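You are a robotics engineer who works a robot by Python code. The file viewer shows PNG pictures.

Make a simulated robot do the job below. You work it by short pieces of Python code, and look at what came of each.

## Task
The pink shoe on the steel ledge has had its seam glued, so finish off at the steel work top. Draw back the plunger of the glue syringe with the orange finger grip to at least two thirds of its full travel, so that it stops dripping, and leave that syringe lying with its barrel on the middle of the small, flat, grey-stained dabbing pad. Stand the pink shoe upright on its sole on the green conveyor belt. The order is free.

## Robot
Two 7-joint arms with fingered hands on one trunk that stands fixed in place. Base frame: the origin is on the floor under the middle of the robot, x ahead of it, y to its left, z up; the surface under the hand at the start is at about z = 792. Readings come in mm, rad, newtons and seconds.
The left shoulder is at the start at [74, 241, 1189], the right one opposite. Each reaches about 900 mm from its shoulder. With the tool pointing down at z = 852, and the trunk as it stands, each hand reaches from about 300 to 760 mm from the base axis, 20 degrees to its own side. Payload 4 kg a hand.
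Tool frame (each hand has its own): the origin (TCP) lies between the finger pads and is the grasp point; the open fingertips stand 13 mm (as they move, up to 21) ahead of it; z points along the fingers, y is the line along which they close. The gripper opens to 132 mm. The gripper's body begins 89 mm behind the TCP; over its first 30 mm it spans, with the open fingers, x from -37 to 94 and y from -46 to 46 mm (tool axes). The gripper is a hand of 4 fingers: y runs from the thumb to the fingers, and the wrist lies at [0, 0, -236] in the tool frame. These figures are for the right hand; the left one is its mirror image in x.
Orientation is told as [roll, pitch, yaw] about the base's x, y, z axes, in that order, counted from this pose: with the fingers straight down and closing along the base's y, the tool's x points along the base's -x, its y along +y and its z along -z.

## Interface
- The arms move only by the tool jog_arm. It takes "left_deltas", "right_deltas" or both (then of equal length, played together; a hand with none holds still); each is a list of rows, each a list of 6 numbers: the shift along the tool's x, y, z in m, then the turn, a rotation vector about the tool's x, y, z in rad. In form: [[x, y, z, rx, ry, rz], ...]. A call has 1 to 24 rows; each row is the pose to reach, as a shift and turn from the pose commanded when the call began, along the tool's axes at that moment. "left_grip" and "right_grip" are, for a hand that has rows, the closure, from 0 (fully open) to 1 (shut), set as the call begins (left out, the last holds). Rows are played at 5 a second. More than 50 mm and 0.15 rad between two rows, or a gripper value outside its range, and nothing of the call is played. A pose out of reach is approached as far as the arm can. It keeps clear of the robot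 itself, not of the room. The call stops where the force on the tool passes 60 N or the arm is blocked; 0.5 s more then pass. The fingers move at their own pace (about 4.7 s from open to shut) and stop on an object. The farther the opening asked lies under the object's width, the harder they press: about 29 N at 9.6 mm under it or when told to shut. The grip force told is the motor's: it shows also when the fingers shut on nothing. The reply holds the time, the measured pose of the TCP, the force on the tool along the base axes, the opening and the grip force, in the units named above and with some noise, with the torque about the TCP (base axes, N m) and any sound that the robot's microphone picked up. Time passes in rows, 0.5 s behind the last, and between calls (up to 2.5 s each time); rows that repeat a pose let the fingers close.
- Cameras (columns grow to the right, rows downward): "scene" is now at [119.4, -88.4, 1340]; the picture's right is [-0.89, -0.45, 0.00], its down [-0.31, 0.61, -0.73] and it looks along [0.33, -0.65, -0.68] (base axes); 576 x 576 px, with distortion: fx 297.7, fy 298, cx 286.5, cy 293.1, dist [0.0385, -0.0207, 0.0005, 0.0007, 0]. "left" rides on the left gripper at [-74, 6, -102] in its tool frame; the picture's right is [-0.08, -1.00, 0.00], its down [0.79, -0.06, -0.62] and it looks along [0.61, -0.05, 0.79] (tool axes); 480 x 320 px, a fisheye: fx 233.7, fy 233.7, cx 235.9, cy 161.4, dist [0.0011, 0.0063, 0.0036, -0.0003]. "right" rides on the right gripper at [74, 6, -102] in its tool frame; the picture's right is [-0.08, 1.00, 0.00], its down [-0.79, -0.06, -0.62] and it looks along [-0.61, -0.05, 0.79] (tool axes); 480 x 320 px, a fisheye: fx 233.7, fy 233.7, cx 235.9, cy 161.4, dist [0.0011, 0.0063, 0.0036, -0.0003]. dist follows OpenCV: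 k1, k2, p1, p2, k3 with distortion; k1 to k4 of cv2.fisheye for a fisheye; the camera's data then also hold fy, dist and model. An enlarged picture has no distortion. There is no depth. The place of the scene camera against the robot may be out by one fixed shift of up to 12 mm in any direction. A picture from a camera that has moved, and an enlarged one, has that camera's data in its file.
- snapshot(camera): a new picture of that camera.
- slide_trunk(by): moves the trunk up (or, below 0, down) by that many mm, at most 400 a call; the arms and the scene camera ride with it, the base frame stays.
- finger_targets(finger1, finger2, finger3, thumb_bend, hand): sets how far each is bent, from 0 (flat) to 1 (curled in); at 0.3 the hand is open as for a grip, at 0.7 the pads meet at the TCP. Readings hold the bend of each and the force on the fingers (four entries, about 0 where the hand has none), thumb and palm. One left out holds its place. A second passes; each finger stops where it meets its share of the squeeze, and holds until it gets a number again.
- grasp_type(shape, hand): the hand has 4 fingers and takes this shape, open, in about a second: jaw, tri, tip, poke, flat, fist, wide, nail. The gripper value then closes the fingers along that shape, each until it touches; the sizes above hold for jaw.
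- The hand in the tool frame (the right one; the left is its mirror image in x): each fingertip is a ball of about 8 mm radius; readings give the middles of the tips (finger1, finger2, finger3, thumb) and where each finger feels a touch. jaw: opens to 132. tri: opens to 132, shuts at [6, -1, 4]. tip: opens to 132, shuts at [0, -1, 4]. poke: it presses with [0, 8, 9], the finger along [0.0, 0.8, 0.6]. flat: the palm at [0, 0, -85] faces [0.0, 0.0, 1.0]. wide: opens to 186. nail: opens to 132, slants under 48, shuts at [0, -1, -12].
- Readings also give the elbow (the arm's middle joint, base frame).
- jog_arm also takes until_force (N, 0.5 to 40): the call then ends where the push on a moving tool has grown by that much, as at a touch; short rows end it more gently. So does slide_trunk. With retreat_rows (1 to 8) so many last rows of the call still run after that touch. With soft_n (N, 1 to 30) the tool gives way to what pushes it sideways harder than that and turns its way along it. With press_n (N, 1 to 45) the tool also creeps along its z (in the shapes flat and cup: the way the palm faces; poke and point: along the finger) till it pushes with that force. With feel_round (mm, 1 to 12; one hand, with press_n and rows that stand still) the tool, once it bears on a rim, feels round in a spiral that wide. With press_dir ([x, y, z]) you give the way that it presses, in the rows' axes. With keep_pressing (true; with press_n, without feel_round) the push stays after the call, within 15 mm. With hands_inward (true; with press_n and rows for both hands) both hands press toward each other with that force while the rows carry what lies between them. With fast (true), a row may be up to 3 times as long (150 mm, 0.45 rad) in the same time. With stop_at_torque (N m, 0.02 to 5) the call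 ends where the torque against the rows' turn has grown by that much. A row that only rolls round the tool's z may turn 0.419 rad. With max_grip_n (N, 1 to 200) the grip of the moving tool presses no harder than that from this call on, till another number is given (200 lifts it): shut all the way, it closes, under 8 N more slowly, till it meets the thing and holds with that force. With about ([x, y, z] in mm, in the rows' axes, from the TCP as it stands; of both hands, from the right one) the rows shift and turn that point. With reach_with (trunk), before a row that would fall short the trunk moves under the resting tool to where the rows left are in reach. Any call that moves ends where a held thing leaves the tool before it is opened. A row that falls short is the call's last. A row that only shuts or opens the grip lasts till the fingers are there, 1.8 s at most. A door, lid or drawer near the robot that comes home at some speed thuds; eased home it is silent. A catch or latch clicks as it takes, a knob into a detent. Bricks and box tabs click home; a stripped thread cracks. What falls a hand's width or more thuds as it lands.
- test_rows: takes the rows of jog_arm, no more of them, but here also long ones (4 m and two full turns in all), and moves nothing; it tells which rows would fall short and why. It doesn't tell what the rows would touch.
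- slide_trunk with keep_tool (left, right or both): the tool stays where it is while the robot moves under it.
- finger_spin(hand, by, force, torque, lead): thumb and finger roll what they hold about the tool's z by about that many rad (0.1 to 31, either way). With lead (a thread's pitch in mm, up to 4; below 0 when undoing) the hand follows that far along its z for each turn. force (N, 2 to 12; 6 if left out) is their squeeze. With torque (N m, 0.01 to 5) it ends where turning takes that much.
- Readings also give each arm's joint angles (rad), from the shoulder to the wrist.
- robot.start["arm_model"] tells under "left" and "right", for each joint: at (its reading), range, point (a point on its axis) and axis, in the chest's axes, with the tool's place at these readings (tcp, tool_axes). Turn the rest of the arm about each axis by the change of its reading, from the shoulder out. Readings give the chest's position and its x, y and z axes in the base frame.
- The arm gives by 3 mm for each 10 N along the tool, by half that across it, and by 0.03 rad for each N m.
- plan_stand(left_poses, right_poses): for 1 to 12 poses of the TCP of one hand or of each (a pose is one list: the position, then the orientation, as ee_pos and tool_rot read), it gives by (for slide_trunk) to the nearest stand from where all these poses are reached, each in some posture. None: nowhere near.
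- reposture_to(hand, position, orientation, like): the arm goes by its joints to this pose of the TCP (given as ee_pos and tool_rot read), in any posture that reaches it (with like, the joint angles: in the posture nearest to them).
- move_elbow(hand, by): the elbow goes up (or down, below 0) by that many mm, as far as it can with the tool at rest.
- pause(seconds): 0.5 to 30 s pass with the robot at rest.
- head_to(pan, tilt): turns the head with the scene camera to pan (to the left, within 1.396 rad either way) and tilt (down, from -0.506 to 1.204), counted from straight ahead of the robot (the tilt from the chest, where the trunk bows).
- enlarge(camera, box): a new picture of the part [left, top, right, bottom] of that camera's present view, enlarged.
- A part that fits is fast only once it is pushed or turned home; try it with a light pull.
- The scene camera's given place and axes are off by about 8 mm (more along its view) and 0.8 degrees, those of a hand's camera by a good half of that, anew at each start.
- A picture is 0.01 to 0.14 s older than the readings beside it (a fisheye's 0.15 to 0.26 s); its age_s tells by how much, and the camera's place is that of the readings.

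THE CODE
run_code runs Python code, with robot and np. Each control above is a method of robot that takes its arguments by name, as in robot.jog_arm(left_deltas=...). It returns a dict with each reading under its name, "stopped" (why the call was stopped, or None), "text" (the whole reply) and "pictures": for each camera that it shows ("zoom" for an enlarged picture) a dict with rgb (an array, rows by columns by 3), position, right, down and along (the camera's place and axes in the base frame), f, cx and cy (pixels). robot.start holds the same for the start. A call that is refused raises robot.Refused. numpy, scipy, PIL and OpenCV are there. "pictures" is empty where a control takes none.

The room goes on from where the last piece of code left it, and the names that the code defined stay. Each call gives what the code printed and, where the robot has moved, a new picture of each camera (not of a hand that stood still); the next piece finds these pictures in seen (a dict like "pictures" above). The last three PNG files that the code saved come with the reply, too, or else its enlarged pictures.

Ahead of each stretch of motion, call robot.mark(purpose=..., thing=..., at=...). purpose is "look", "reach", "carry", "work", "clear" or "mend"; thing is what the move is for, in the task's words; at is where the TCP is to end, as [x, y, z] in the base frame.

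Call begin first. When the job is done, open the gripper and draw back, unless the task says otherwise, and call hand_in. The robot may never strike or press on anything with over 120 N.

Request:
begin()

```text
The code runs in /workdir/runs/start0.
time_s: 0.0
left_ee_pos: [517.0, -22.3, 1036.2]
left_tool_rot: [-0.001, 0.0, 0.001]
left_force: [-1.4, 0.3, -0.7]
left_ft_torque: [0.0, -0.01, -0.01]
left_width: 131.7
left_finger_force: 0.1
left_shape: jaw
left_bend: [0.3, 0.3, 0.3, 0.3]
left_finger forces: [0.0, 0.0, 0.1, 0.0, 0.0, 0.0]
left_fingertips: [[-22.3, 73.4, 4.5], [0.0, 74.1, 5.6], [22.8, 73.8, 5.2], [-0.1, -76.3, 4.0]]
left_joint angles: [2.185, 0.117, 1.124, 1.517, 2.136, 1.272, -0.379]
left_elbow: [377.9, 252.5, 1348.7]
right_ee_pos: [405.9, -452.0, 1051.9]
right_tool_rot: [-0.001, 0.0, 0.0]
right_force: [0.1, 0.5, 1.0]
right_ft_torque: [-0.02, 0.0, 0.01]
right_width: 131.9
right_finger_force: 0.1
right_shape: jaw
right_bend: [0.3, 0.3, 0.3, 0.3]
right_finger forces: [0.0, 0.0, 0.0, 0.0, 0.0, 0.0]
right_fingertips: [[22.8, 74.4, 5.6], [0.2, 74.0, 5.1], [-22.9, 73.8, 5.5], [-0.2, -75.1, 4.2]]
right_joint angles: [2.414, -0.297, -1.087, 2.014, -2.182, 1.129, 0.176]
right_elbow: [331.4, -164.2, 1408.2]
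trunk travel left (down, up): [-203.0, 149.0]
chest position: [53.9, -0.5, 1191.6]
chest axes: [[0.9957, 0.0, -0.0931], [0.0, 1.0, 0.0], [0.0931, 0.0, 0.9957]]
head pan, tilt: [-1.1, 0.75]
at 0 s; pictures: scene, right, left
```

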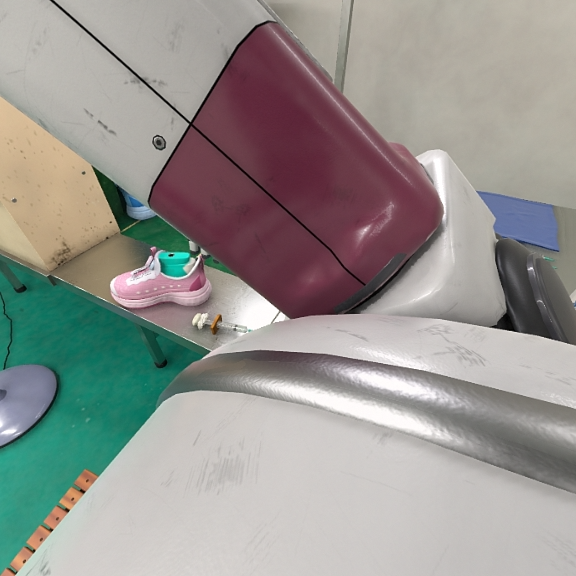

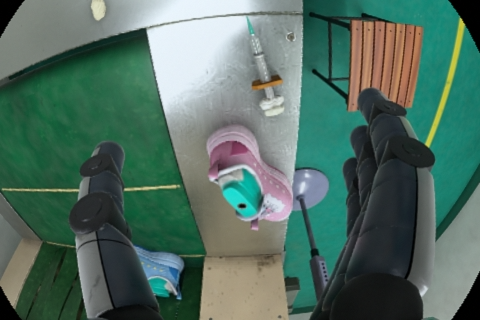

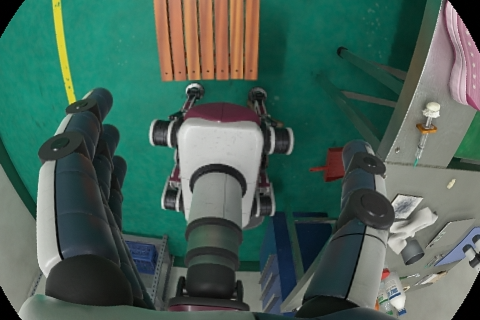

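```python
s=robot.start
for k,v in s.items():
    if k not in('pictures','text'): print(k,v)
for c,p in s['pictures'].items():
    print(c,{k:(v if k!='rgb' else v.shape) for k,v in p.items()})
from PIL import Image
for c in ['right','left']:
    Image.fromarray(s['pictures'][c]['rgb']).resize((1440,960),Image.LANCZOS).save(c+'0.png')
print([m for m in dir(robot) if not m.startswith('_')])
```

```text
stopped None
time_s 0.0
left_ee_pos [517.0, -22.3, 1036.2]
left_tool_rot [-0.001, 0.0, 0.001]
left_force [-1.4, 0.3, -0.7]
left_ft_torque [0.0, -0.01, -0.01]
left_width 131.7
left_finger_force 0.1
left_shape jaw
left_bend [0.3, 0.3, 0.3, 0.3]
left_finger forces [0.0, 0.0, 0.1, 0.0, 0.0, 0.0]
left_fingertips [[-22.3, 73.4, 4.5], [0.0, 74.1, 5.6], [22.8, 73.8, 5.2], [-0.1, -76.3, 4.0]]
left_joint angles [2.185, 0.117, 1.124, 1.517, 2.136, 1.272, -0.379]
left_elbow [377.9, 252.5, 1348.7]
right_ee_pos [405.9, -452.0, 1051.9]
right_tool_rot [-0.001, 0.0, 0.0]
right_force [0.1, 0.5, 1.0]
right_ft_torque [-0.02, 0.0, 0.01]
right_width 131.9
right_finger_force 0.1
right_shape jaw
right_bend [0.3, 0.3, 0.3, 0.3]
right_finger forces [0.0, 0.0, 0.0, 0.0, 0.0, 0.0]
right_fingertips [[22.8, 74.4, 5.6], [0.2, 74.0, 5.1], [-22.9, 73.8, 5.5], [-0.2, -75.1, 4.2]]
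right_joint angles [2.414, -0.297, -1.087, 2.014, -2.182, 1.129, 0.176]
right_elbow [331.4, -164.2, 1408.2]
trunk travel left (down, up) [-203.0, 149.0]
chest position [53.9, -0.5, 1191.6]
chest axes [[0.9957, 0.0, -0.0931], [0.0, 1.0, 0.0], [0.0931, 0.0, 0.9957]]
head pan, tilt [-1.1, 0.75]
arm_model {'left': {'at': [2.18585, 0.11729, 1.12399, 1.51617, 2.13593, 1.272, -0.37856], 'range': [[-1.15192, 2.96706], [-0.40143, 2.56563], [-2.56563, 2.56563], [0.03491, 2.51327], [-2.86234, 2.86234], [-2.00713, 2.00713], [-3.00197, 3.00197]], 'point': [[20.0, 170.2, 0.0], [20.0, 241.2, 0.0], [103.5, 253.2, 59.0], [308.6, 254.1, 187.8], [371.1, 169.1, 179.3], [452.8, -22.1, 123.3], [458.0, -22.1, 68.5]], 'axis': [[0.0, -1.0, 0.0], [-0.5771, 0.0, 0.8167], [-0.8111, -0.117, -0.5731], [0.4791, 0.4291, -0.7657], [-0.3793, 0.8879, 0.2602], [0.9251, 0.3698, 0.0868], [-0.0933, -0.0001, 0.9956]], 'slides': [False, False, False, False, False, False, False], 'tcp': [474.9, -22.1, -112.1], 'tool_axes': [[-0.9956, -0.0002, -0.0933], [-0.0002, 1.0, 0.0], [0.0933, 0.0001, -0.9956]]}, 'right': {'at': [2.41414, -0.2974, -1.08699, 2.01359, -2.18236, 1.12958, 0.1768], 'range': [[-1.15192, 2.96706], [-0.40143, 2.56563], [-2.56563, 2.56563], [0.03491, 2.51327], [-2.86234, 2.86234], [-2.00713, 2.00713], [-3.00197, 3.00197]], 'point': [[20.0, -170.2, 0.0], [20.0, -241.2, 0.0], [85.5, -211.0, 73.5], [254.0, -166.4, 241.6], [298.3, -259.6, 218.1], [340.8, -451.4, 129.7], [345.9, -451.4, 74.9]], 'axis': [[0.0, -1.0, 0.0], [0.7469, 0.0, -0.665], [0.6358, 0.2931, 0.7141], [0.5705, 0.4448, -0.6905], [0.1975, -0.8903, -0.4104], [0.9803, 0.1754, 0.0913], [0.0928, -0.0002, -0.9957]], 'slides': [False, False, False, False, False, False, False], 'tcp': [362.8, -451.4, -105.7], 'tool_axes': [[-0.9957, 0.0005, -0.0928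], [0.0005, 1.0, -0.0001], [0.0928, -0.0002, -0.9957]]}}
scene {'position': array([ 119.4,  -88.4, 1340. ]), 'right': array([-0.891 , -0.4541,  0.    ]), 'down': array([-0.3096,  0.6075, -0.7315]), 'along': array([ 0.3322, -0.6518, -0.6818]), 'f': 297.7, 'cx': 286.5, 'cy': 293.1, 'fy': 298.0, 'dist': array([ 0.0385, -0.0207,  0.0005,  0.0007,  0.    ]), 'model': 'radial', 'age_s': 0.045, 'rgb': (576, 576, 3)}
right {'position': array([ 331.6, -445.6, 1154.9]), 'right': array([ 7.85e-02,  9.97e-01, -9.00e-04]), 'down': array([ 0.7855, -0.0613,  0.6158]), 'along': array([ 0.6138, -0.049 , -0.7879]), 'f': 233.7, 'cx': 235.9, 'cy': 161.4, 'fy': 233.7, 'dist': array([ 0.0011,  0.0063,  0.0036, -0.0003]), 'model': 'fisheye', 'age_s': 0.234, 'rgb': (320, 480, 3)}
left {'position': array([ 589.5,  -16.3, 1137.9]), 'right': array([ 7.640e-02, -9.971e-01,  8.000e-04]), 'down': array([-0.7845, -0.0596,  0.6172]), 'along': array([-0.6154, -0.0477, -0.7868]), 'f': 233.7, 'cx': 235.9, 'cy': 161.4, 'fy': 233.7, 'dist': array([ 0.0011,  0.0063,  0.0036, -0.0003]), 'model': 'fisheye', 'age_s': 0.218, 'rgb': (320, 480, 3)}
['Refused', 'start']
at 0 s; pictures: right0.png, left0.png
```

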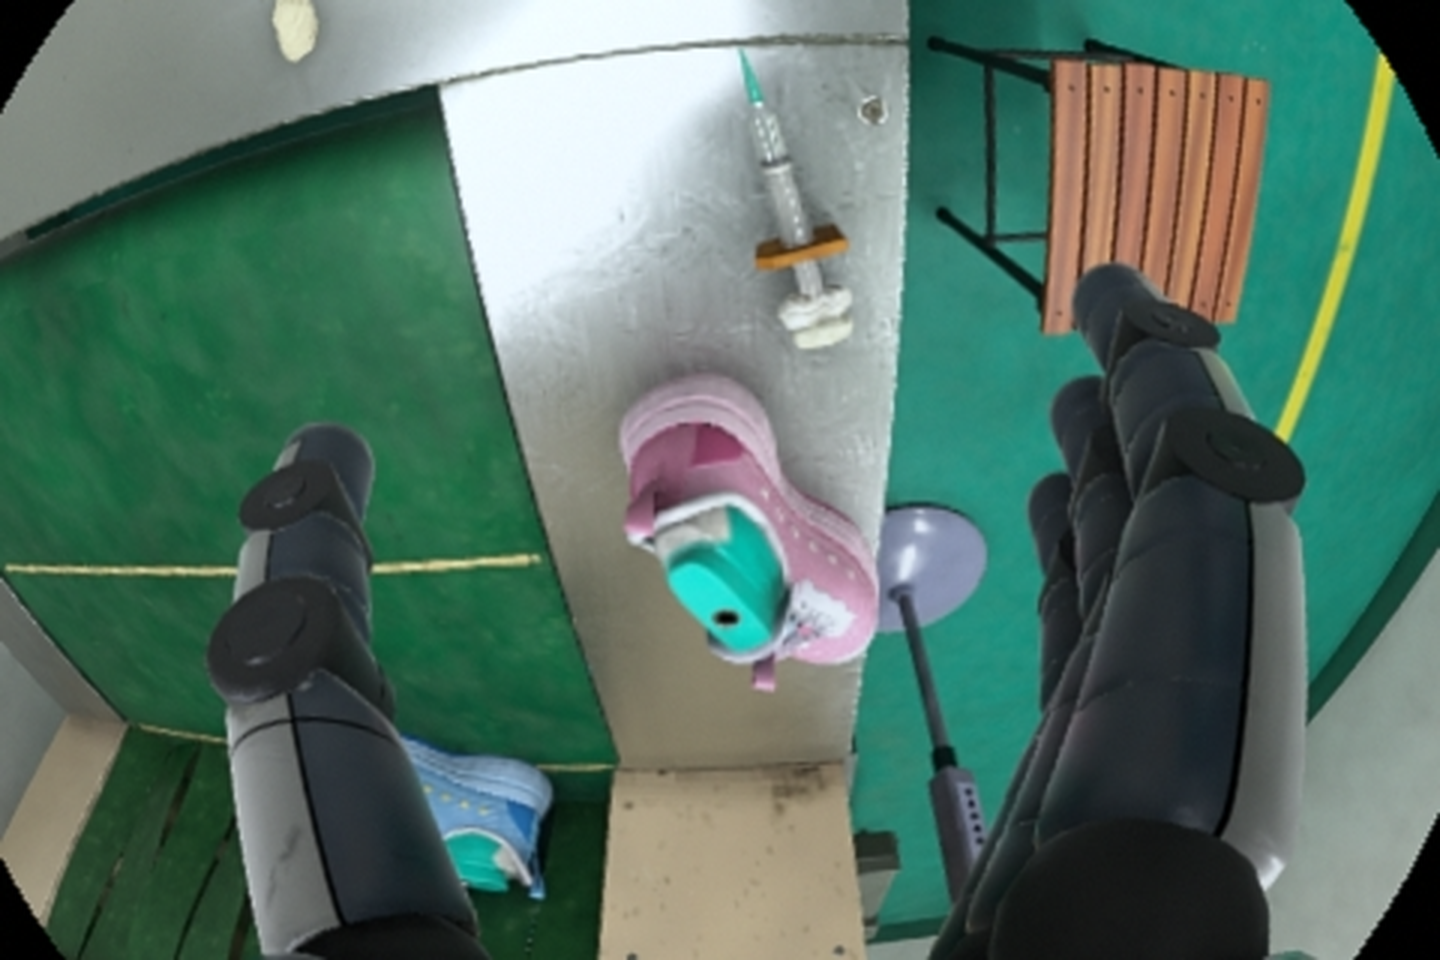

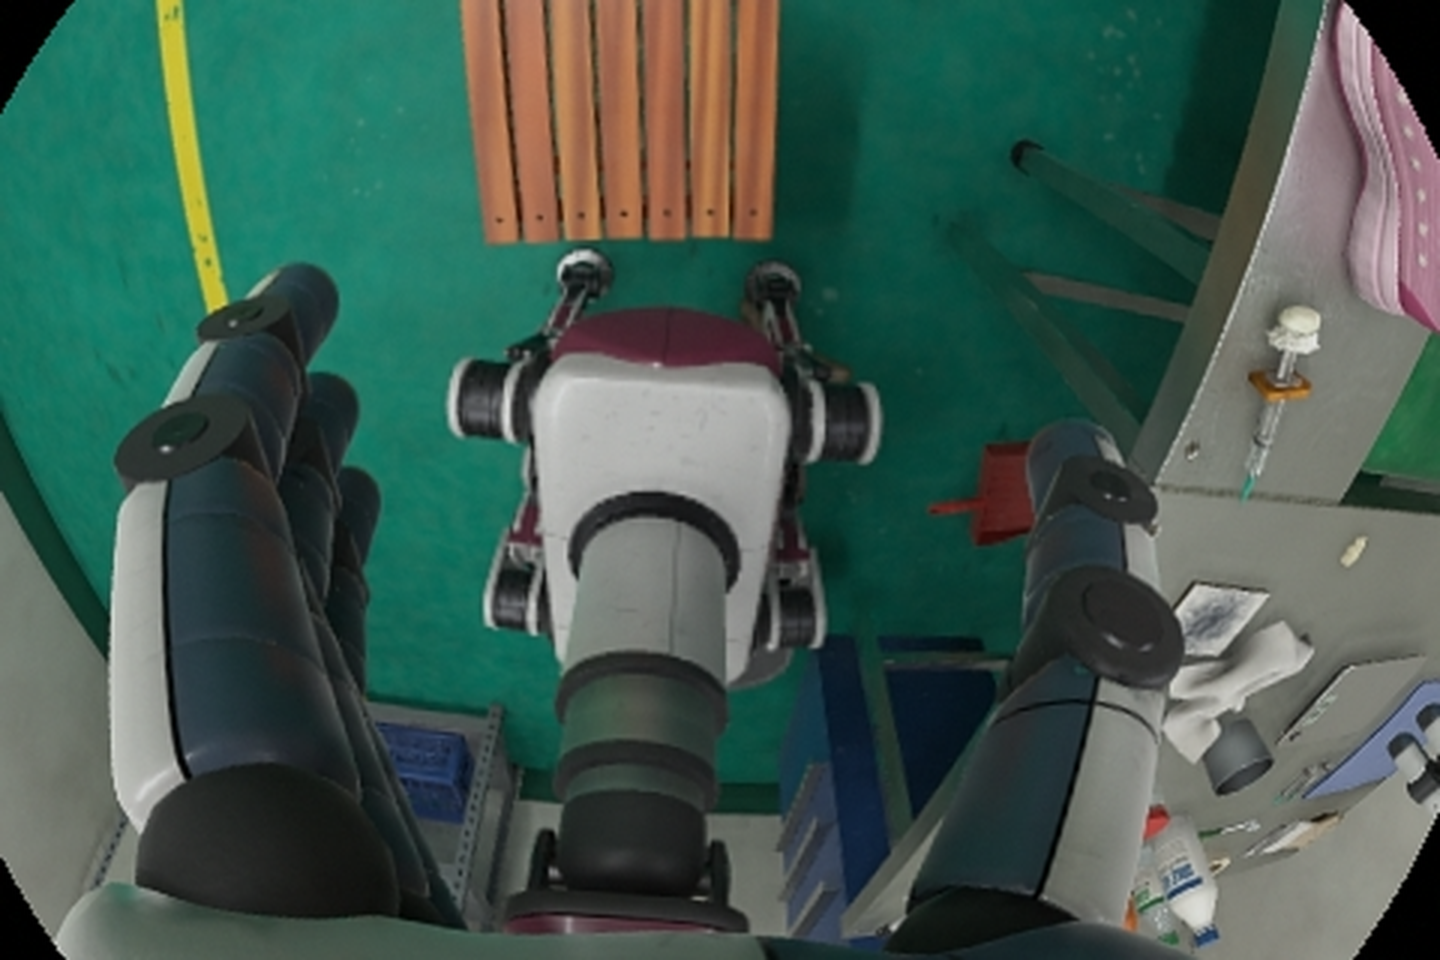

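```python
import cv2, pickle
from scipy.spatial.transform import Rotation as Rot
def ray(p,u,v):
    K=np.array([[p['f'],0,p['cx']],[0,p.get('fy',p['f']),p['cy']],[0,0,1.]])
    pt=np.array([[[u,v]]],float)
    m=p.get('model')
    if m=='fisheye': x,y=cv2.fisheye.undistortPoints(pt,K,np.array(p['dist'],float))[0,0]
    elif m=='radial': x,y=cv2.undistortPoints(pt,K,np.array(p['dist'],float))[0,0]
    else: x,y=(u-p['cx'])/p['f'],(v-p['cy'])/p.get('fy',p['f'])
    d=np.array(p['along'])+x*np.array(p['right'])+y*np.array(p['down'])
    return np.array(p['position'],float),d/np.linalg.norm(d)
def onz(p,u,v,z):
    o,d=ray(p,u,v); return o+d*(z-o[2])/d[2]
def tri(*obs):
    A=np.zeros((3,3));b=np.zeros(3);rs=[]
    for p,u,v in obs:
        o,d=ray(p,u,v);M=np.eye(3)-np.outer(d,d);A+=M;b+=M@o;rs.append((o,M))
    X=np.linalg.solve(A,b)
    return X.round(1),[round(float(np.linalg.norm(M@(X-o))),1) for o,M in rs]
def proj(p,X):
    X=np.atleast_2d(np.array(X,float))-p['position']
    c=np.stack([X@p['right'],X@p['down'],X@p['along']],1)
    K=np.array([[p['f'],0,p['cx']],[0,p.get('fy',p['f']),p['cy']],[0,0,1.]])
    m=p.get('model')
    if m=='fisheye': return cv2.fisheye.projectPoints(c[None],np.zeros(3),np.zeros(3),K,np.array(p['dist'],float))[0][0]
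    D=np.array(p['dist'],float) if m=='radial' else np.zeros(5)
    return cv2.projectPoints(c,np.zeros(3),np.zeros(3),K,D)[0][:,0]
np.set_printoptions(suppress=True,precision=3,linewidth=150)
P0=s['pictures']
def zoom(c,box,name=None):
    r=robot.enlarge(camera=c,box=list(map(int,box))); p=r['pictures']['zoom']
    if name: Image.fromarray(p['rgb']).save(name+'.png')
    return p
zr=zoom('right',[205,5,325,125],'a')
zl=zoom('left',[380,85,470,175],'b')
zs=zoom('scene',[175,280,271,376],'c')
for p in (zr,zl,zs): print({k:(v if k!='rgb' else v.shape) for k,v in p.items()})
```

```text
{'position': array([ 331.6, -445.6, 1154.9]), 'right': array([ 0.079,  0.997, -0.001]), 'down': array([ 0.785, -0.061,  0.616]), 'along': array([ 0.614, -0.049, -0.788]), 'f': 705.9, 'cx': 126.7, 'cy': 591.4, 'age_s': 0.234, 'rgb': (480, 480, 3)}
{'position': array([ 589.5,  -16.3, 1137.9]), 'right': array([ 0.076, -0.997,  0.001]), 'down': array([-0.784, -0.06 ,  0.617]), 'along': array([-0.615, -0.048, -0.787]), 'f': 525.7, 'cx': -372.6, 'cy': 355.4, 'age_s': 0.218, 'rgb': (480, 480, 3)}
{'position': array([ 119.4,  -88.4, 1340. ]), 'right': array([-0.891, -0.454,  0.   ]), 'down': array([-0.31 ,  0.608, -0.732]), 'along': array([ 0.332, -0.652, -0.682]), 'f': 1791.9, 'cx': 668.6, 'cy': 78.9, 'age_s': 0.045, 'rgb': (576, 576, 3)}
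at 0 s; pictures: a.png, b.png, c.png
```

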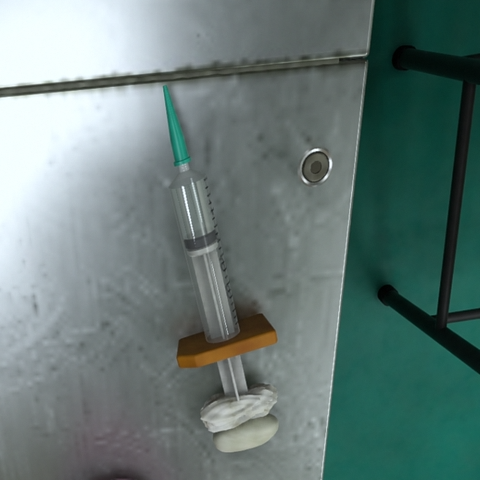

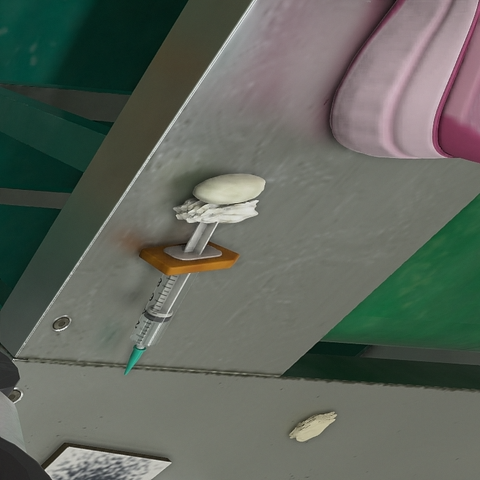

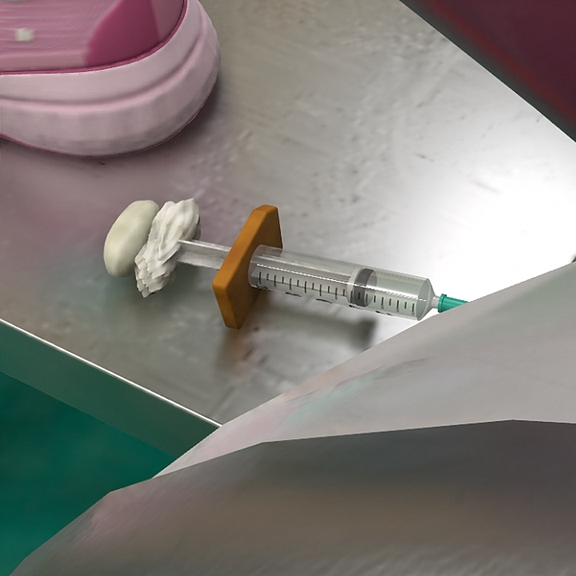

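```python
print('tip',tri((zr,165,85),(zl,125,375)))
print('cone base',tri((zr,182,162),(zl,139,349),(zs,441,303)))
print('piston',tri((zr,202,243),(zl,157,316),(zs,362,288)))
print('knob',tri((zr,246,434),(zl,230,188),(zs,132,238)))
print('wrap',tri((zr,239,408),(zl,217,209),(zs,167,248)))
print('flange +y top',tri((zr,277,338),(zl,140,252),(zs,228,322)))
print('flange -y top',tri((zr,178,362),(zl,239,256),(zs,270,207)))
print('screw',tri((zr,316,166),(zl,62,323)))
print('corner',tri((zr,367,57),(zl,16,358)))
zp=zoom('left',[375,180,455,260],'a')
zsh=zoom('scene',[100,220,220,340],'b')
zrh=zoom('right',[190,115,310,235],'c')
```

```text
tip (array([ 347.9, -432.9,  817.4]), [1.5, 1.5])
cone base (array([ 378.6, -425.4,  827. ]), [7.0, 6.5, 9.9])
piston (array([ 408.6, -417.9,  826.9]), [6.5, 6.4, 9.9])
knob (array([ 500.3, -397.8,  825.8]), [7.1, 6.0, 11.0])
wrap (array([ 486.6, -401.3,  824.4]), [7.1, 5.7, 10.5])
flange +y top (array([ 451.6, -384.4,  817.3]), [3.4, 8.0, 10.2])
flange -y top (array([ 459.1, -431.3,  831.8]), [7.9, 5.6, 10.7])
screw (array([ 382.5, -369. ,  802.2]), [2.0, 2.0])
corner (array([ 346.3, -352. ,  802.2]), [2.1, 2.1])
at 0 s; pictures: a.png, b.png, c.png
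```

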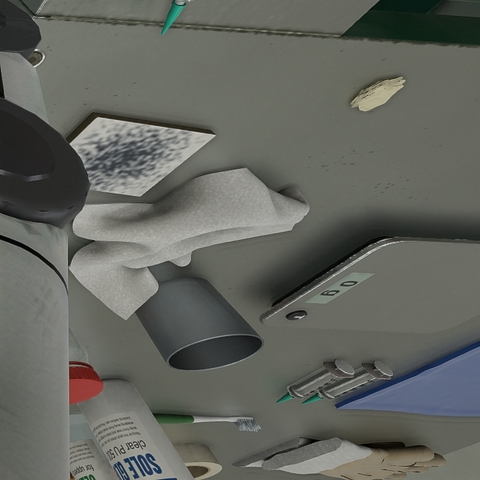

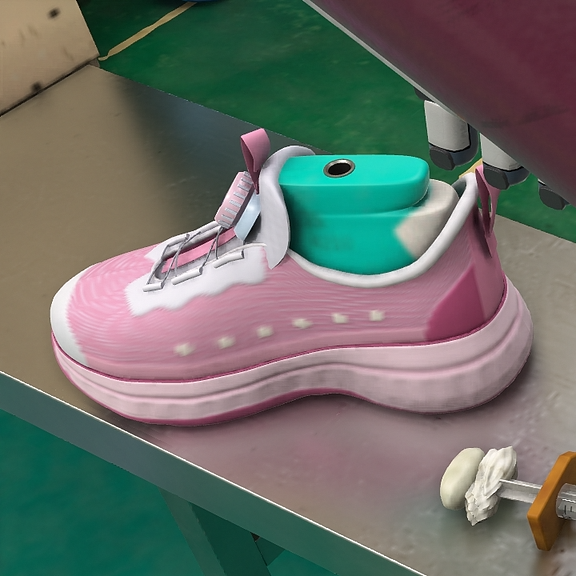

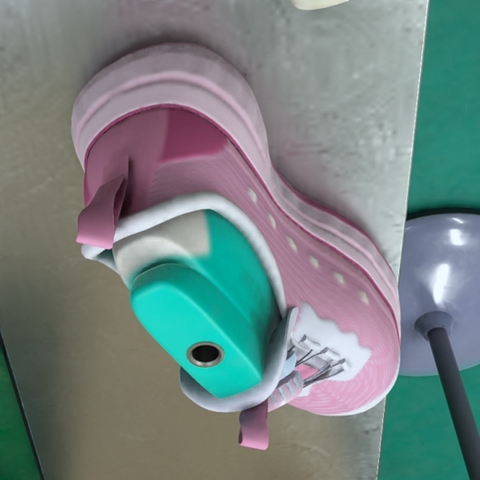

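```python
for z in (792,800):
    print(z,'pad',[onz(zp,*q,z+3).round() for q in [(98,117),(215,135),(138,196),(70,140),(90,190),(120,157)]])
    print(' rag',[onz(zp,*q,z+5).round() for q in [(75,210),(155,203),(245,168),(308,207),(125,320),(70,260)]])
    print(' blob',onz(zp,378,93,z),onz(P0['right'],98,8,z))
    print(' corner',onz(zr,367,57,z),onz(zl,16,358,z), 'screw',onz(zr,316,166,z),onz(zl,62,323,z))
    print(' ledge far corner',onz(P0['right'],147,28,z),onz(zl,279,375,z))
    print(' ledge end',onz(P0['right'],206,256,z),onz(P0['right'],284,253,z),onz(zsh,92,63,z))
print('hole',tri((zsh,339,168),(zrh,205,354)))
print('last rear',tri((zsh,426,168),(zrh,148,290)))
print('last front',tri((zsh,283,172),(zrh,240,390)))
for a,b in [((376,315),(252,196)),((340,318),(272,221)),((303,323),(293,245)),((265,331),(315,264)),((226,341),(339,280)),((184,349),(364,296))]:
    print(tri((zsh,*a),(zrh,*b)))
for n,a,b,c in [('cone base',(182,162),(139,349),(441,303)),('piston',(202,243),(157,316),(362,288)),('knob',(246,434),(230,188),(132,238))]:
    print(n,tri((zr,*a),(zl,*b)),tri((zr,*a),(zs,*c)),tri((zl,*b),(zs,*c)))
z1=zoom('right',[0,0,240,240],'a')
z2=zoom('right',[232,52,297,122],'b')
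z3=zoom('left',[405,95,450,140],'c')
```

```text
792 pad [array([ 242., -469.,  795.]), array([ 228., -583.,  795.]), array([ 140., -572.,  795.]), array([ 212., -462.,  795.]), array([ 145., -521.,  795.]), array([ 194., -519.,  795.])]
 rag [array([ 116., -522.,  797.]), array([ 133., -592.,  797.]), array([ 190., -638.,  797.]), array([ 138., -743.,  797.]), array([ -96., -711.,  797.]), array([  29., -569.,  797.])]
 blob [ 284.154 -683.289  792.   ] [ 290.361 -661.475  792.   ]
 corner [ 344.868 -348.162  792.   ] [ 340.924 -363.039  792.   ] screw [ 382.152 -365.677  792.   ] [ 378.022 -380.733  792.   ]
 ledge far corner [ 345.116 -583.619  792.   ] [ 340.117 -599.37   792.   ]
 ledge end [ 985.523 -592.262  792.   ] [ 989.645 -346.332  792.   ] [1032.624 -621.314  792.   ]
800 pad [array([ 250., -458.,  803.]), array([ 237., -569.,  803.]), array([ 150., -559.,  803.]), array([ 221., -452.,  803.]), array([ 156., -509.,  803.]), array([ 203., -508.,  803.])]
 rag [array([ 127., -511.,  805.]), array([ 144., -579.,  805.]), array([ 199., -624.,  805.]), array([ 148., -726.,  805.]), array([ -80., -695.,  805.]), array([  42., -556.,  805.])]
 blob [ 291.216 -667.863  800.   ] [ 291.27  -656.716  800.   ]
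 corner [ 344.575 -350.31   800.   ] [ 346.673 -355.02   800.   ] screw [ 381.037 -367.439  800.   ] [ 382.913 -372.304  800.   ]
 ledge far corner [ 344.818 -580.577  800.   ] [ 345.885 -585.885  800.   ]
 ledge end [ 971.108 -589.029  800.   ] [ 975.139 -348.52   800.   ] [1019.293 -613.534  800.   ]
hole (array([ 588.1, -456.1,  943.3]), [8.6, 8.6])
last rear (array([ 549.8, -472.9,  946.1]), [8.2, 8.2])
last front (array([ 612.9, -444.3,  940.5]), [8.3, 8.3])
(array([ 563.4, -433.1,  882.3]), [8.5, 8.5])
(array([ 579.7, -425.3,  879.7]), [8.5, 8.5])
(array([ 596.3, -416.4,  876.8]), [8.2, 8.2])
(array([ 612.3, -406.3,  872.8]), [8.4, 8.4])
(array([ 627.1, -394.7,  869.2]), [8.6, 8.6])
(array([ 641.6, -382.2,  867.3]), [9.4, 9.4])
cone base (array([ 373.8, -426.8,  817.2]), [1.1, 1.1]) (array([ 375.4, -424.6,  841.9]), [6.3, 6.3]) (array([ 382.6, -422.1,  829.9]), [7.3, 7.3])
piston (array([ 404.5, -418.9,  817.8]), [0.6, 0.6]) (array([ 404.8, -417.5,  841. ]), [6.3, 6.3]) (array([ 412. , -414.6,  830.3]), [7.4, 7.4])
knob (array([ 497.8, -397.6,  817.2]), [1.3, 1.3]) (array([ 493. , -397.6,  840.4]), [7.4, 7.4]) (array([ 503.4, -395.9,  829.2]), [7.9, 7.9])
at 0 s; pictures: a.png, b.png, c.png
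```

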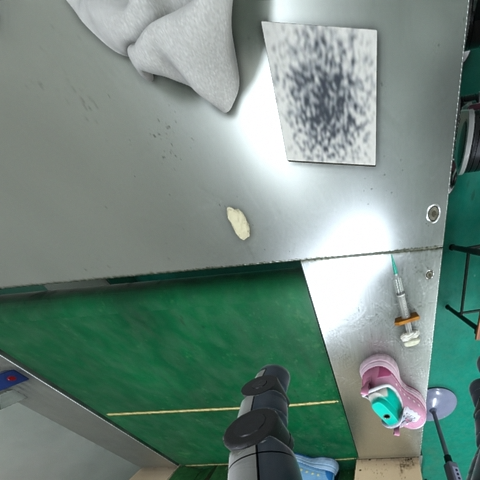

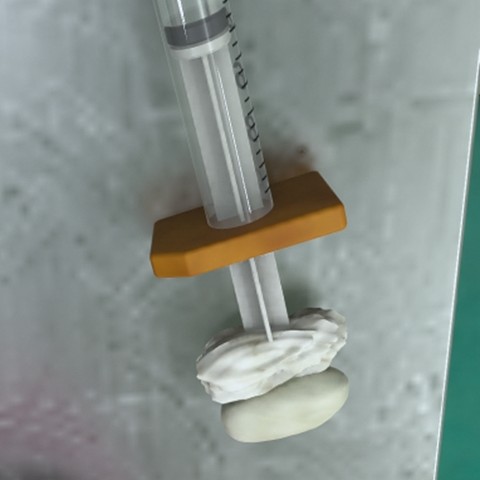

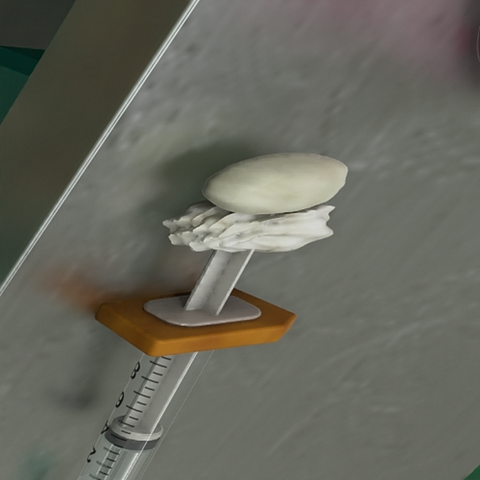

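```python
print({k:(v if k!='rgb' else v.shape) for k,v in z1.items()})
for z in (792,800):
    c=np.array([onz(z1,*q,z+3) for q in [(262,22),(377,29),(375,164),(288,160)]]);print(c,c.mean(0))
    print('rag',[onz(z1,*q,z+3).round() for q in [(227,112),(239,80),(232,0),(140,80)]])
print(tri((z1,375,164),(zp,98,117)),tri((z1,288,160),(zp,215,135)),tri((z1,262,22),(zp,138,196)))
Z=815
for n,q in dict(tip=(165,85),conebase=(182,162),barrelfrontL=(172,187),barrelfrontR=(204,180),pistonL=(184,243),pistonR=(217,235),rearL=(207,338),rearR=(239,330),knobL=(214,441),knobR=(279,424),wrapL=(200,414),wrapR=(278,394)).items(): print(n,onz(zr,*q,Z))
print(tri((z2,157,277),(z3,296,316)),tri((z2,345,228),(z3,96,315)),tri((z2,187,276),(z3,278,341)))
z4=zoom('scene',[188,290,258,360],'a')
z5=zoom('right',[20,30,220,230],'b')
z6=zoom('right',[60,160,220,320],'c')
```

```text
{'position': array([ 331.6, -445.6, 1154.9]), 'right': array([ 0.079,  0.997, -0.001]), 'down': array([ 0.785, -0.061,  0.616]), 'along': array([ 0.614, -0.049, -0.788]), 'f': 178.1, 'cx': 381.7, 'cy': 381.7, 'age_s': 0.234, 'rgb': (480, 480, 3)}
[[ 149.896 -551.085  795.   ]
 [ 162.381 -437.337  795.   ]
 [ 249.998 -448.304  795.   ]
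 [ 237.734 -560.757  795.   ]] [ 200.002 -499.371  795.   ]
rag [array([ 197., -618.,  795.]), array([ 178., -592.,  795.]), array([ 138., -575.,  795.]), array([ 170., -701.,  795.])]
[[ 153.935 -548.74   803.   ]
 [ 166.142 -437.521  803.   ]
 [ 251.812 -448.244  803.   ]
 [ 239.821 -558.197  803.   ]] [ 202.927 -498.176  803.   ]
rag [array([ 200., -614.,  803.]), array([ 182., -589.,  803.]), array([ 142., -572.,  803.]), array([ 173., -695.,  803.])]
(array([ 255. , -449.2,  809.5]), [2.0, 2.0]) (array([ 243.1, -556.6,  810.4]), [1.5, 1.5]) (array([ 158.7, -547. ,  810.5]), [1.0, 1.0])
tip [ 346.679 -432.037  815.   ]
conebase [ 373.154 -426.188  815.   ]
barrelfrontL [ 381.907 -430.672  815.   ]
barrelfrontR [ 380.384 -417.178  815.   ]
pistonL [ 403.971 -426.243  815.   ]
pistonR [ 401.89  -411.735  815.   ]
rearL [ 446.383 -416.49   815.   ]
rearR [ 443.802 -401.339  815.   ]
knobL [ 500.271 -413.296  815.   ]
knobR [ 493.325 -379.87   815.   ]
wrapL [ 484.667 -420.386  815.   ]
wrapR [ 477.063 -381.239  815.   ]
(array([ 457.7, -430.8,  824. ]), [1.5, 1.5]) (array([ 450.3, -381.7,  811.4]), [2.3, 2.3]) (array([ 453.3, -423.2,  831.9]), [0.4, 0.4])
at 0 s; pictures: a.png, b.png, c.png
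```

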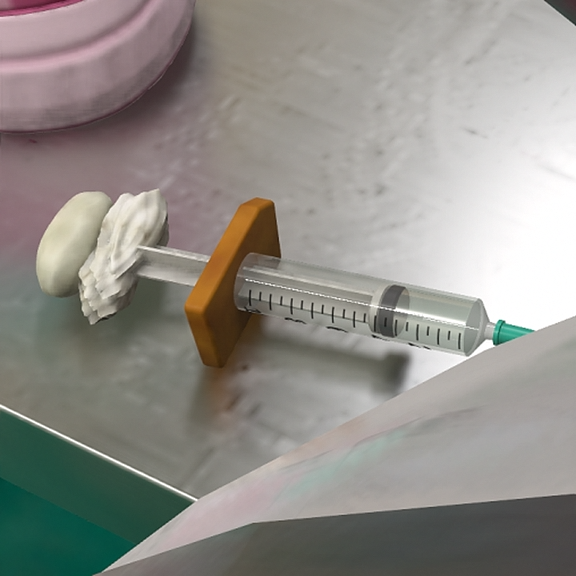

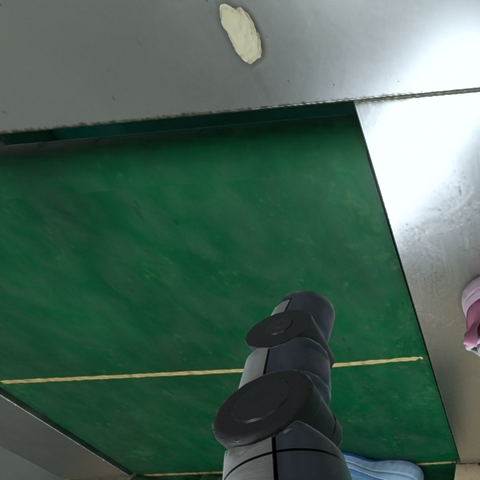

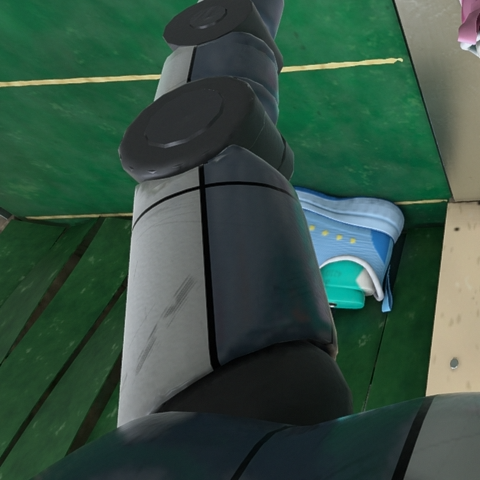

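```python
R0=np.diag([-1.,1,-1])
def Rm(rpy): return Rot.from_euler('xyz',rpy).as_matrix()@R0
def rpy(R): return Rot.from_matrix(R@R0).as_euler('xyz')
cmd={h:(np.array(s[h+'_ee_pos']),Rm([0,0,0])) for h in('left','right')}
last=s
def rows_of(h,poses):
    p0,Ra=cmd[h]
    return [list(map(float,np.r_[Ra.T@(np.array(p)-p0)/1000,Rot.from_matrix(Ra.T@R).as_rotvec()])) for p,R in poses]
def ease(n,a=0.3):
    t=(np.arange(n)+.5)/n; v=np.minimum(1,np.minimum(t,1-t)/a+0.15); c=np.cumsum(v); return c/c[-1]
def path(h,p1,R1,n,via=None,rw=(0,1)):
    p0,Ra=cmd[h]; rv=Rot.from_matrix(Ra.T@R1).as_rotvec()
    C=[p0]+[np.array(v,float) for v in (via or [])]+[np.array(p1,float)]
    def bez(t):
        Q=list(C)
        while len(Q)>1: Q=[(1-t)*a+t*b for a,b in zip(Q,Q[1:])]
        return Q[0]
    T=np.linspace(0,1,400); B=np.array([bez(t) for t in T]); L=np.r_[0,np.cumsum(np.linalg.norm(np.diff(B,axis=0),axis=1))]+T*1e-6
    out=[]
    for u in ease(n):
        w=np.clip((u-rw[0])/(rw[1]-rw[0]),0,1)
        out.append((bez(np.interp(u*L[-1],L,T)),Ra@Rot.from_rotvec(rv*w).as_matrix()))
    return out
def steps(h,poses):
    ps=[cmd[h]]+poses
    return round(max(np.linalg.norm(a[0]-b[0]) for a,b in zip(ps,ps[1:])),1),round(max(Rot.from_matrix(a[1].T@b[1]).magnitude() for a,b in zip(ps,ps[1:])),3)
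def show(r,hs=('left','right')):
    print('t',r.get('time_s'),'stopped',r.get('stopped'))
    for l in r['text'].split('\n'):
        if (l.startswith('left_') and 'left' not in hs) or (l.startswith('right_') and 'right' not in hs): continue
        print(' ',l)
log=[]
def go(left=None,right=None,**kw):
    global last
    a={}
    if left: a['left_deltas']=rows_of('left',left)
    if right: a['right_deltas']=rows_of('right',right)
    r=robot.jog_arm(**a,**kw); last=r; log.append(r)
    for h,ps in(('left',left),('right',right)):
        if ps: cmd[h]=(np.array(ps[-1][0],float),ps[-1][1]) if not r['stopped'] else (np.array(r[h+'_ee_pos']),Rm(r[h+'_tool_rot']))
    return r
def test(left=None,right=None):
    a={}
    if left: a['left_deltas']=rows_of('left',left)
    if right: a['right_deltas']=rows_of('right',right)
    print(robot.test_rows(**a)['text'])
for nm,kw in dict(
  pick=dict(right_poses=[[411,-417,812,0,0,.23]]),
  meet=dict(right_poses=[[420,-420,900,0,0,1.45]],left_poses=[[430,-345,900,-1.571,0,-.12],[440,-240,900,-1.571,0,-.12]]),
  pad=dict(right_poses=[[201,-499,815,0,0,1.45],[201,-499,900,0,0,1.45]]),
  shoe=dict(right_poses=[[585,-458,890,0,0,.5],[585,-458,960,0,0,.5]]),
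  belt=dict(right_poses=[[500,-700,830,0,0,0],[500,-700,940,0,0,0]])).items():
    print(nm,robot.plan_stand(**kw)['text'])
pr=path('right',[409,-418,890],Rm([0,0,.23]),14); pl=path('left',[440,-235,915],Rm([-1.571,0,0]),14)
print(steps('right',pr),steps('left',pl)); test(pl,pr)
```

```text
pick by: 0.0
meet by: -100.0
pad by: 0.0
shoe by: -100.0
belt by: -200.0
(np.float64(15.0), 0.021) (np.float64(23.3), 0.143)
every row is in reach
left fingertips at the last pose, as now bent (base frame): [[463.0, -240.0, 840.0], [440.0, -240.0, 840.0], [417.0, -240.0, 840.0], [440.0, -239.0, 990.0]]
right fingertips at the last pose, as now bent (base frame): [[369.0, -351.0, 885.0], [392.0, -345.0, 885.0], [414.0, -340.0, 885.0], [426.0, -490.0, 886.0]]
at 0 s; pictures: scene
```

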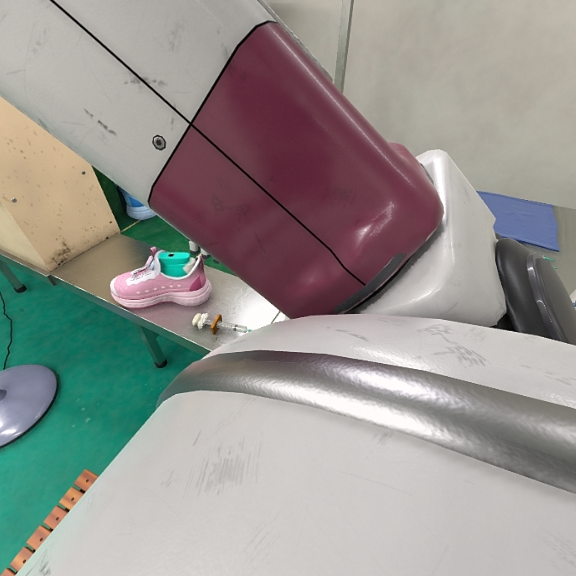

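```python
AM=s['arm_model']
def fk(h,q,r=None):
    r=r or last; m=AM[h]; Rr=np.eye(3); t=np.zeros(3); pts=[]
    for i in range(7):
        a=np.array(m['axis'][i]);a/=np.linalg.norm(a);p=np.array(m['point'][i]);pts.append(Rr@p+t)
        Ri=Rot.from_rotvec(a*(q[i]-m['at'][i])).as_matrix()
        t=t+Rr@(p-Ri@p);Rr=Rr@Ri
    C=np.array(r['chest axes']).T;c=np.array(r['chest position'])
    return C@(Rr@np.array(m['tcp'])+t)+c, C@Rr@np.array(m['tool_axes']).T, np.array([C@p+c for p in pts])
for h in('left','right'):
    p,R,pts=fk(h,AM[h]['at']);print(p,rpy(R));print(pts,np.linalg.norm(np.diff(pts,axis=0),axis=1))
def ps(**kw):
    return robot.plan_stand(**kw)['text']
for x in (380,420):
  for z in (880,920,960):
    print(x,z,'R',ps(right_poses=[[x,-420,z,0,0,1.45]]),'L',[ps(left_poses=[[x+9,-345,z,ro,0,-.12]]) for ro in(-1.571,-1.2,-.8)],
       'L yaw+.3',ps(left_poses=[[x-22,-348,z,-1.571,0,.3]]))
for p in ([585,-458,890],[585,-458,920],[585,-458,960],[450,-680,830],[480,-680,870],[450,-670,890]):
    print(p,[ps(right_poses=[p+[0,0,y]]) for y in (0,.5)])
```

```text
[ 516.321  -22.6   1035.769] [ 0. -0.  0.]
[[  73.814  169.7   1189.738]
 [  73.814  240.7   1189.738]
 [ 162.448  252.7   1240.71 ]
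 [ 378.657  253.6   1349.862]
 [ 440.097  168.6   1335.58 ]
 [ 516.232  -22.6   1272.214]
 [ 516.308  -22.6   1217.166]] [ 71.    102.947 242.201 105.848 215.335  55.049]
[ 405.299 -451.9   1052.578] [-0.  0. -0.]
[[  73.814 -170.7   1189.738]
 [  73.814 -241.7   1189.738]
 [ 145.875 -211.5   1256.824]
 [ 329.301 -166.9   1408.514]
 [ 371.222 -260.1   1380.99 ]
 [ 405.31  -451.9   1289.014]
 [ 405.286 -451.9   1233.975]] [ 71.    102.982 242.165 105.836 215.427  55.039]
380 880 R by: 0.0 L ['by: -100.0', 'by: -100.0', 'by: None'] L yaw+.3 by: 0.0
380 920 R by: 0.0 L ['by: -100.0', 'by: 0.0', 'by: None'] L yaw+.3 by: 0.0
380 960 R by: 0.0 L ['by: -100.0', 'by: 0.0', 'by: 0.0'] L yaw+.3 by: 0.0
420 880 R by: 0.0 L ['by: -100.0', 'by: -100.0', 'by: 0.0'] L yaw+.3 by: -100.0
420 920 R by: 0.0 L ['by: -100.0', 'by: -100.0', 'by: -100.0'] L yaw+.3 by: 0.0
420 960 R by: 0.0 L ['by: -100.0', 'by: -100.0', 'by: -100.0'] L yaw+.3 by: 0.0
[585, -458, 890] ['by: -100.0', 'by: -100.0']
[585, -458, 920] ['by: -100.0', 'by: -100.0']
[585, -458, 960] ['by: -100.0', 'by: -100.0']
[450, -680, 830] ['by: -200.0', 'by: -200.0']
[480, -680, 870] ['by: -200.0', 'by: -200.0']
[450, -670, 890] ['by: -100.0', 'by: -100.0']
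at 0 s; pictures: scene
```

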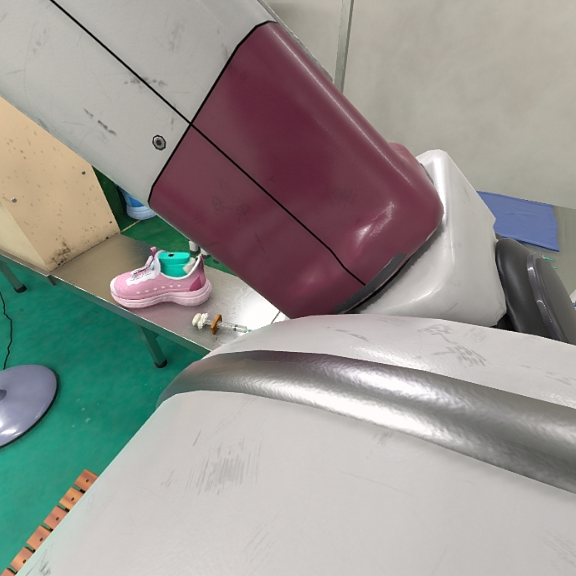

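```python
def PR(*a): return (np.array(a[:3],float),Rm(a[3:]))
test(right=[PR(409,-418,890,0,0,.23),PR(411,-417,812,0,0,.23),PR(415,-420,900,0,0,.8),PR(415,-430,930,0,0,1.57),PR(201,-499,900,0,0,1.47),PR(201,-499,815,0,0,1.47),PR(201,-499,900,0,0,1.47),PR(450,-470,1000,0,0,.8),PR(585,-458,1000,0,0,.5),PR(585,-458,890,0,0,.5),PR(585,-458,950,0,0,.5),PR(500,-690,950,0,0,0),PR(500,-690,850,0,0,0)])
test(left=[PR(440,-235,930,-1.571,0,0),PR(415,-355,930,-1.571,0,0),PR(415,-320,930,-1.571,0,0)])
test(left=[PR(440,-235,930,-1.571,0,0),PR(415,-260,930,-1.571,0,0),PR(415,-355,930,-1.571,0,0),PR(415,-320,930,-1.571,0,0)],right=[PR(411,-417,812,0,0,.23)]+[PR(415,-430,930,0,0,1.57)]*3)
```

```text
every row is in reach
right fingertips at the last pose, as now bent (base frame): [[477.0, -615.0, 845.0], [500.0, -616.0, 845.0], [523.0, -616.0, 845.0], [499.0, -765.0, 846.0]]
every row is in reach
left fingertips at the last pose, as now bent (base frame): [[438.0, -325.0, 855.0], [415.0, -325.0, 855.0], [392.0, -325.0, 855.0], [415.0, -324.0, 1005.0]]
every row is in reach
left fingertips at the last pose, as now bent (base frame): [[438.0, -325.0, 855.0], [415.0, -325.0, 855.0], [392.0, -325.0, 855.0], [415.0, -324.0, 1005.0]]
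right fingertips at the last pose, as now bent (base frame): [[341.0, -452.0, 925.0], [341.0, -429.0, 925.0], [341.0, -406.0, 925.0], [490.0, -430.0, 926.0]]
at 0 s; pictures: scene
```

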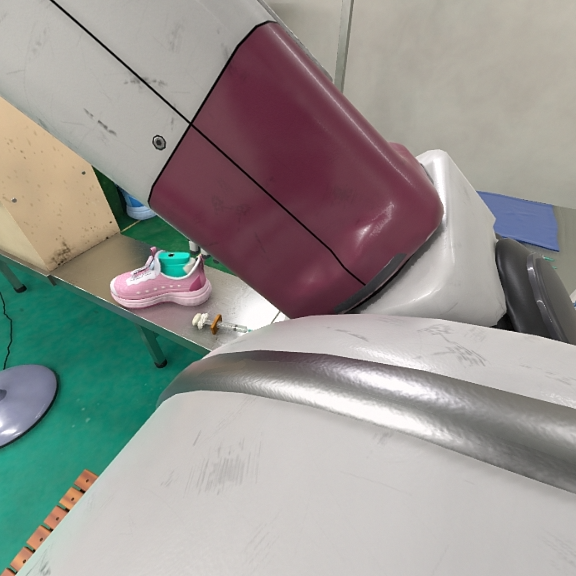

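```python
robot.mark(purpose='reach',thing='glue syringe with the orange finger grip',at=[409,-418,872])
pr=path('right',[409,-418,872],Rm([0,0,.23]),16); pl=path('left',[425,-245,905],Rm([-np.pi/2,0,0]),16)
print(steps('right',pr),steps('left',pl))
r=go(pl,pr,right_grip=0.62,left_grip=0.45); show(r)
```

```text
(np.float64(14.6), 0.018) (np.float64(21.9), 0.125)
t 3.6 stopped None
  time_s: 3.6
  left_ee_pos: [424.4, -246.0, 904.3]
  left_tool_rot: [-1.573, 0.003, 0.001]
  left_force: [-0.5, -0.3, 0.6]
  left_ft_torque: [0.01, -0.01, 0.04]
  left_width: 72.2
  left_finger_force: 0.1
  left_shape: jaw
  left_bend: [0.48, 0.48, 0.48, 0.48]
  left_finger forces: [0.0, 0.1, 0.1, 0.0, 0.0, 0.0]
  left_fingertips: [[-22.9, 42.9, 4.8], [-0.2, 43.5, 5.4], [23.2, 44.3, 5.1], [-0.4, -45.6, 3.0]]
  left_joint angles: [0.682, 0.171, 1.963, 1.541, 2.054, 0.438, -1.433]
  left_elbow: [272.4, 271.3, 909.1]
  right_ee_pos: [407.5, -418.2, 872.8]
  right_tool_rot: [0.003, 0.001, 0.228]
  right_force: [0.3, -0.3, 0.0]
  right_ft_torque: [-0.01, 0.0, 0.0]
  right_width: 50.1
  right_finger_force: 0.2
  right_shape: jaw
  right_bend: [0.55, 0.55, 0.55, 0.55]
  right_finger forces: [0.0, 0.0, 0.1, 0.1, 0.0, 0.0]
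  right_fingertips: [[22.5, 32.4, 4.6], [-0.4, 32.4, 4.5], [-22.4, 32.0, 4.7], [-0.1, -34.8, 3.0]]
  right_joint angles: [2.236, -0.124, -0.689, 2.084, -1.859, 0.658, -0.202]
  right_elbow: [373.5, -217.1, 1352.6]
  left joints allow a turn about the tool's z of: [1.571, -4.887]
  right joints allow a turn about the tool's z of: [3.142, -3.491]
  trunk travel left (down, up): [-203.0, 149.0]
  chest position: [54.0, -0.6, 1191.4]
  chest axes: [[0.9956, 0.0, -0.0935], [0.0, 1.0, 0.0001], [0.0935, -0.0001, 0.9956]]
  head pan, tilt: [-1.1, 0.75]
at 4 s; pictures: scene, right, left
```

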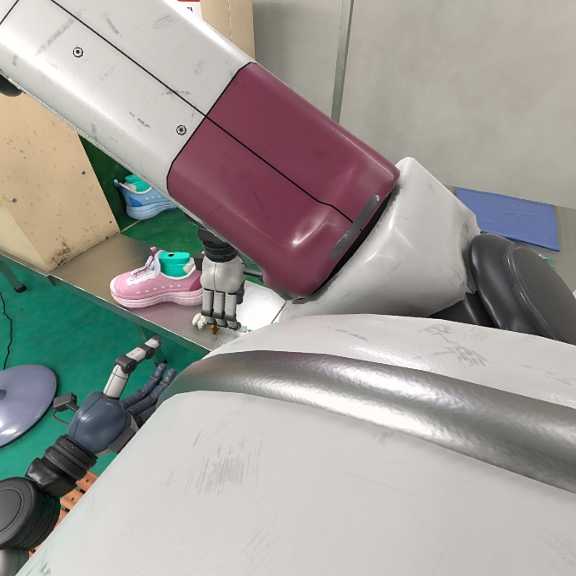

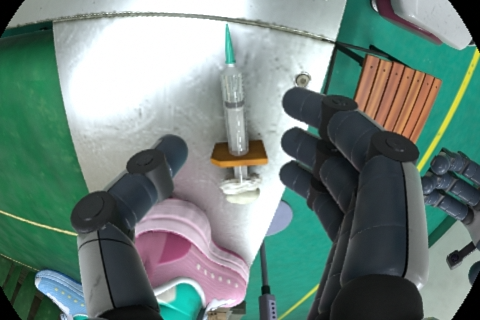

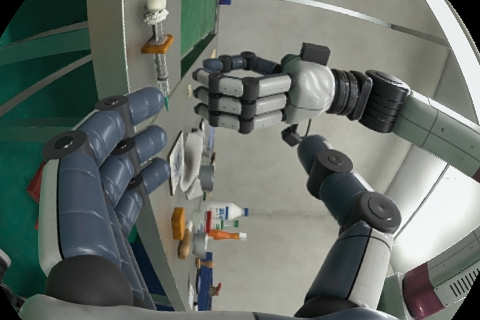

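```python
P1=dict(seen); r1=r
zr1=zoom('right',[150,20,340,210],'a')
zl1=zoom('left',[110,0,250,140],'b')
zs1=zoom('scene',[110,250,270,410],'c')
for p in (zr1,zl1,zs1): print({k:(v if k!='rgb' else v.shape) for k,v in p.items()})
def tips(r,h):
    return np.array(r[h+'_ee_pos'])+np.array(r[h+'_fingertips'])@Rm(r[h+'_tool_rot']).T
for p in (zr1,zl1,zs1): print(proj(p,tips(r,'right')).round().tolist(),proj(p,tips(r,'left')).round().tolist())
```

```text
{'position': array([ 335.1, -427.5,  974.9]), 'right': array([-0.149,  0.989,  0.001]), 'down': array([0.781, 0.117, 0.613]), 'along': array([ 0.606,  0.092, -0.79 ]), 'f': 483.1, 'cx': 213.7, 'cy': 365.9, 'age_s': 0.24, 'rgb': (480, 480, 3)}
{'position': array([ 498.4, -143.1,  898. ]), 'right': array([0.081, 0.002, 0.997]), 'down': array([-0.786,  0.615,  0.063]), 'along': array([-0.613, -0.788,  0.051]), 'f': 568.7, 'cx': 426.9, 'cy': 532.1, 'age_s': 0.191, 'rgb': (480, 480, 3)}
{'position': array([ 119.5,  -88.6, 1339.7]), 'right': array([-0.891, -0.454, -0.   ]), 'down': array([-0.309,  0.608, -0.732]), 'along': array([ 0.332, -0.652, -0.682]), 'f': 1077.8, 'cx': 634.1, 'cy': 155.7, 'age_s': 0.018, 'rgb': (576, 576, 3)}
[[337.0, 249.0], [330.0, 330.0], [323.0, 393.0], [78.0, 349.0]] [[653.0, 473.0], [697.0, 427.0], [755.0, 372.0], [1084.0, 770.0]]
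[[343.0, 404.0], [341.0, 362.0], [339.0, 316.0], [358.0, 286.0]] [[224.0, 391.0], [236.0, 484.0], [245.0, 562.0], [625.0, 514.0]]
[[469.0, 299.0], [430.0, 292.0], [394.0, 284.0], [472.0, 207.0]] [[199.0, 454.0], [235.0, 472.0], [272.0, 493.0], [179.0, 369.0]]
at 4 s; pictures: a.png, b.png, c.png
```

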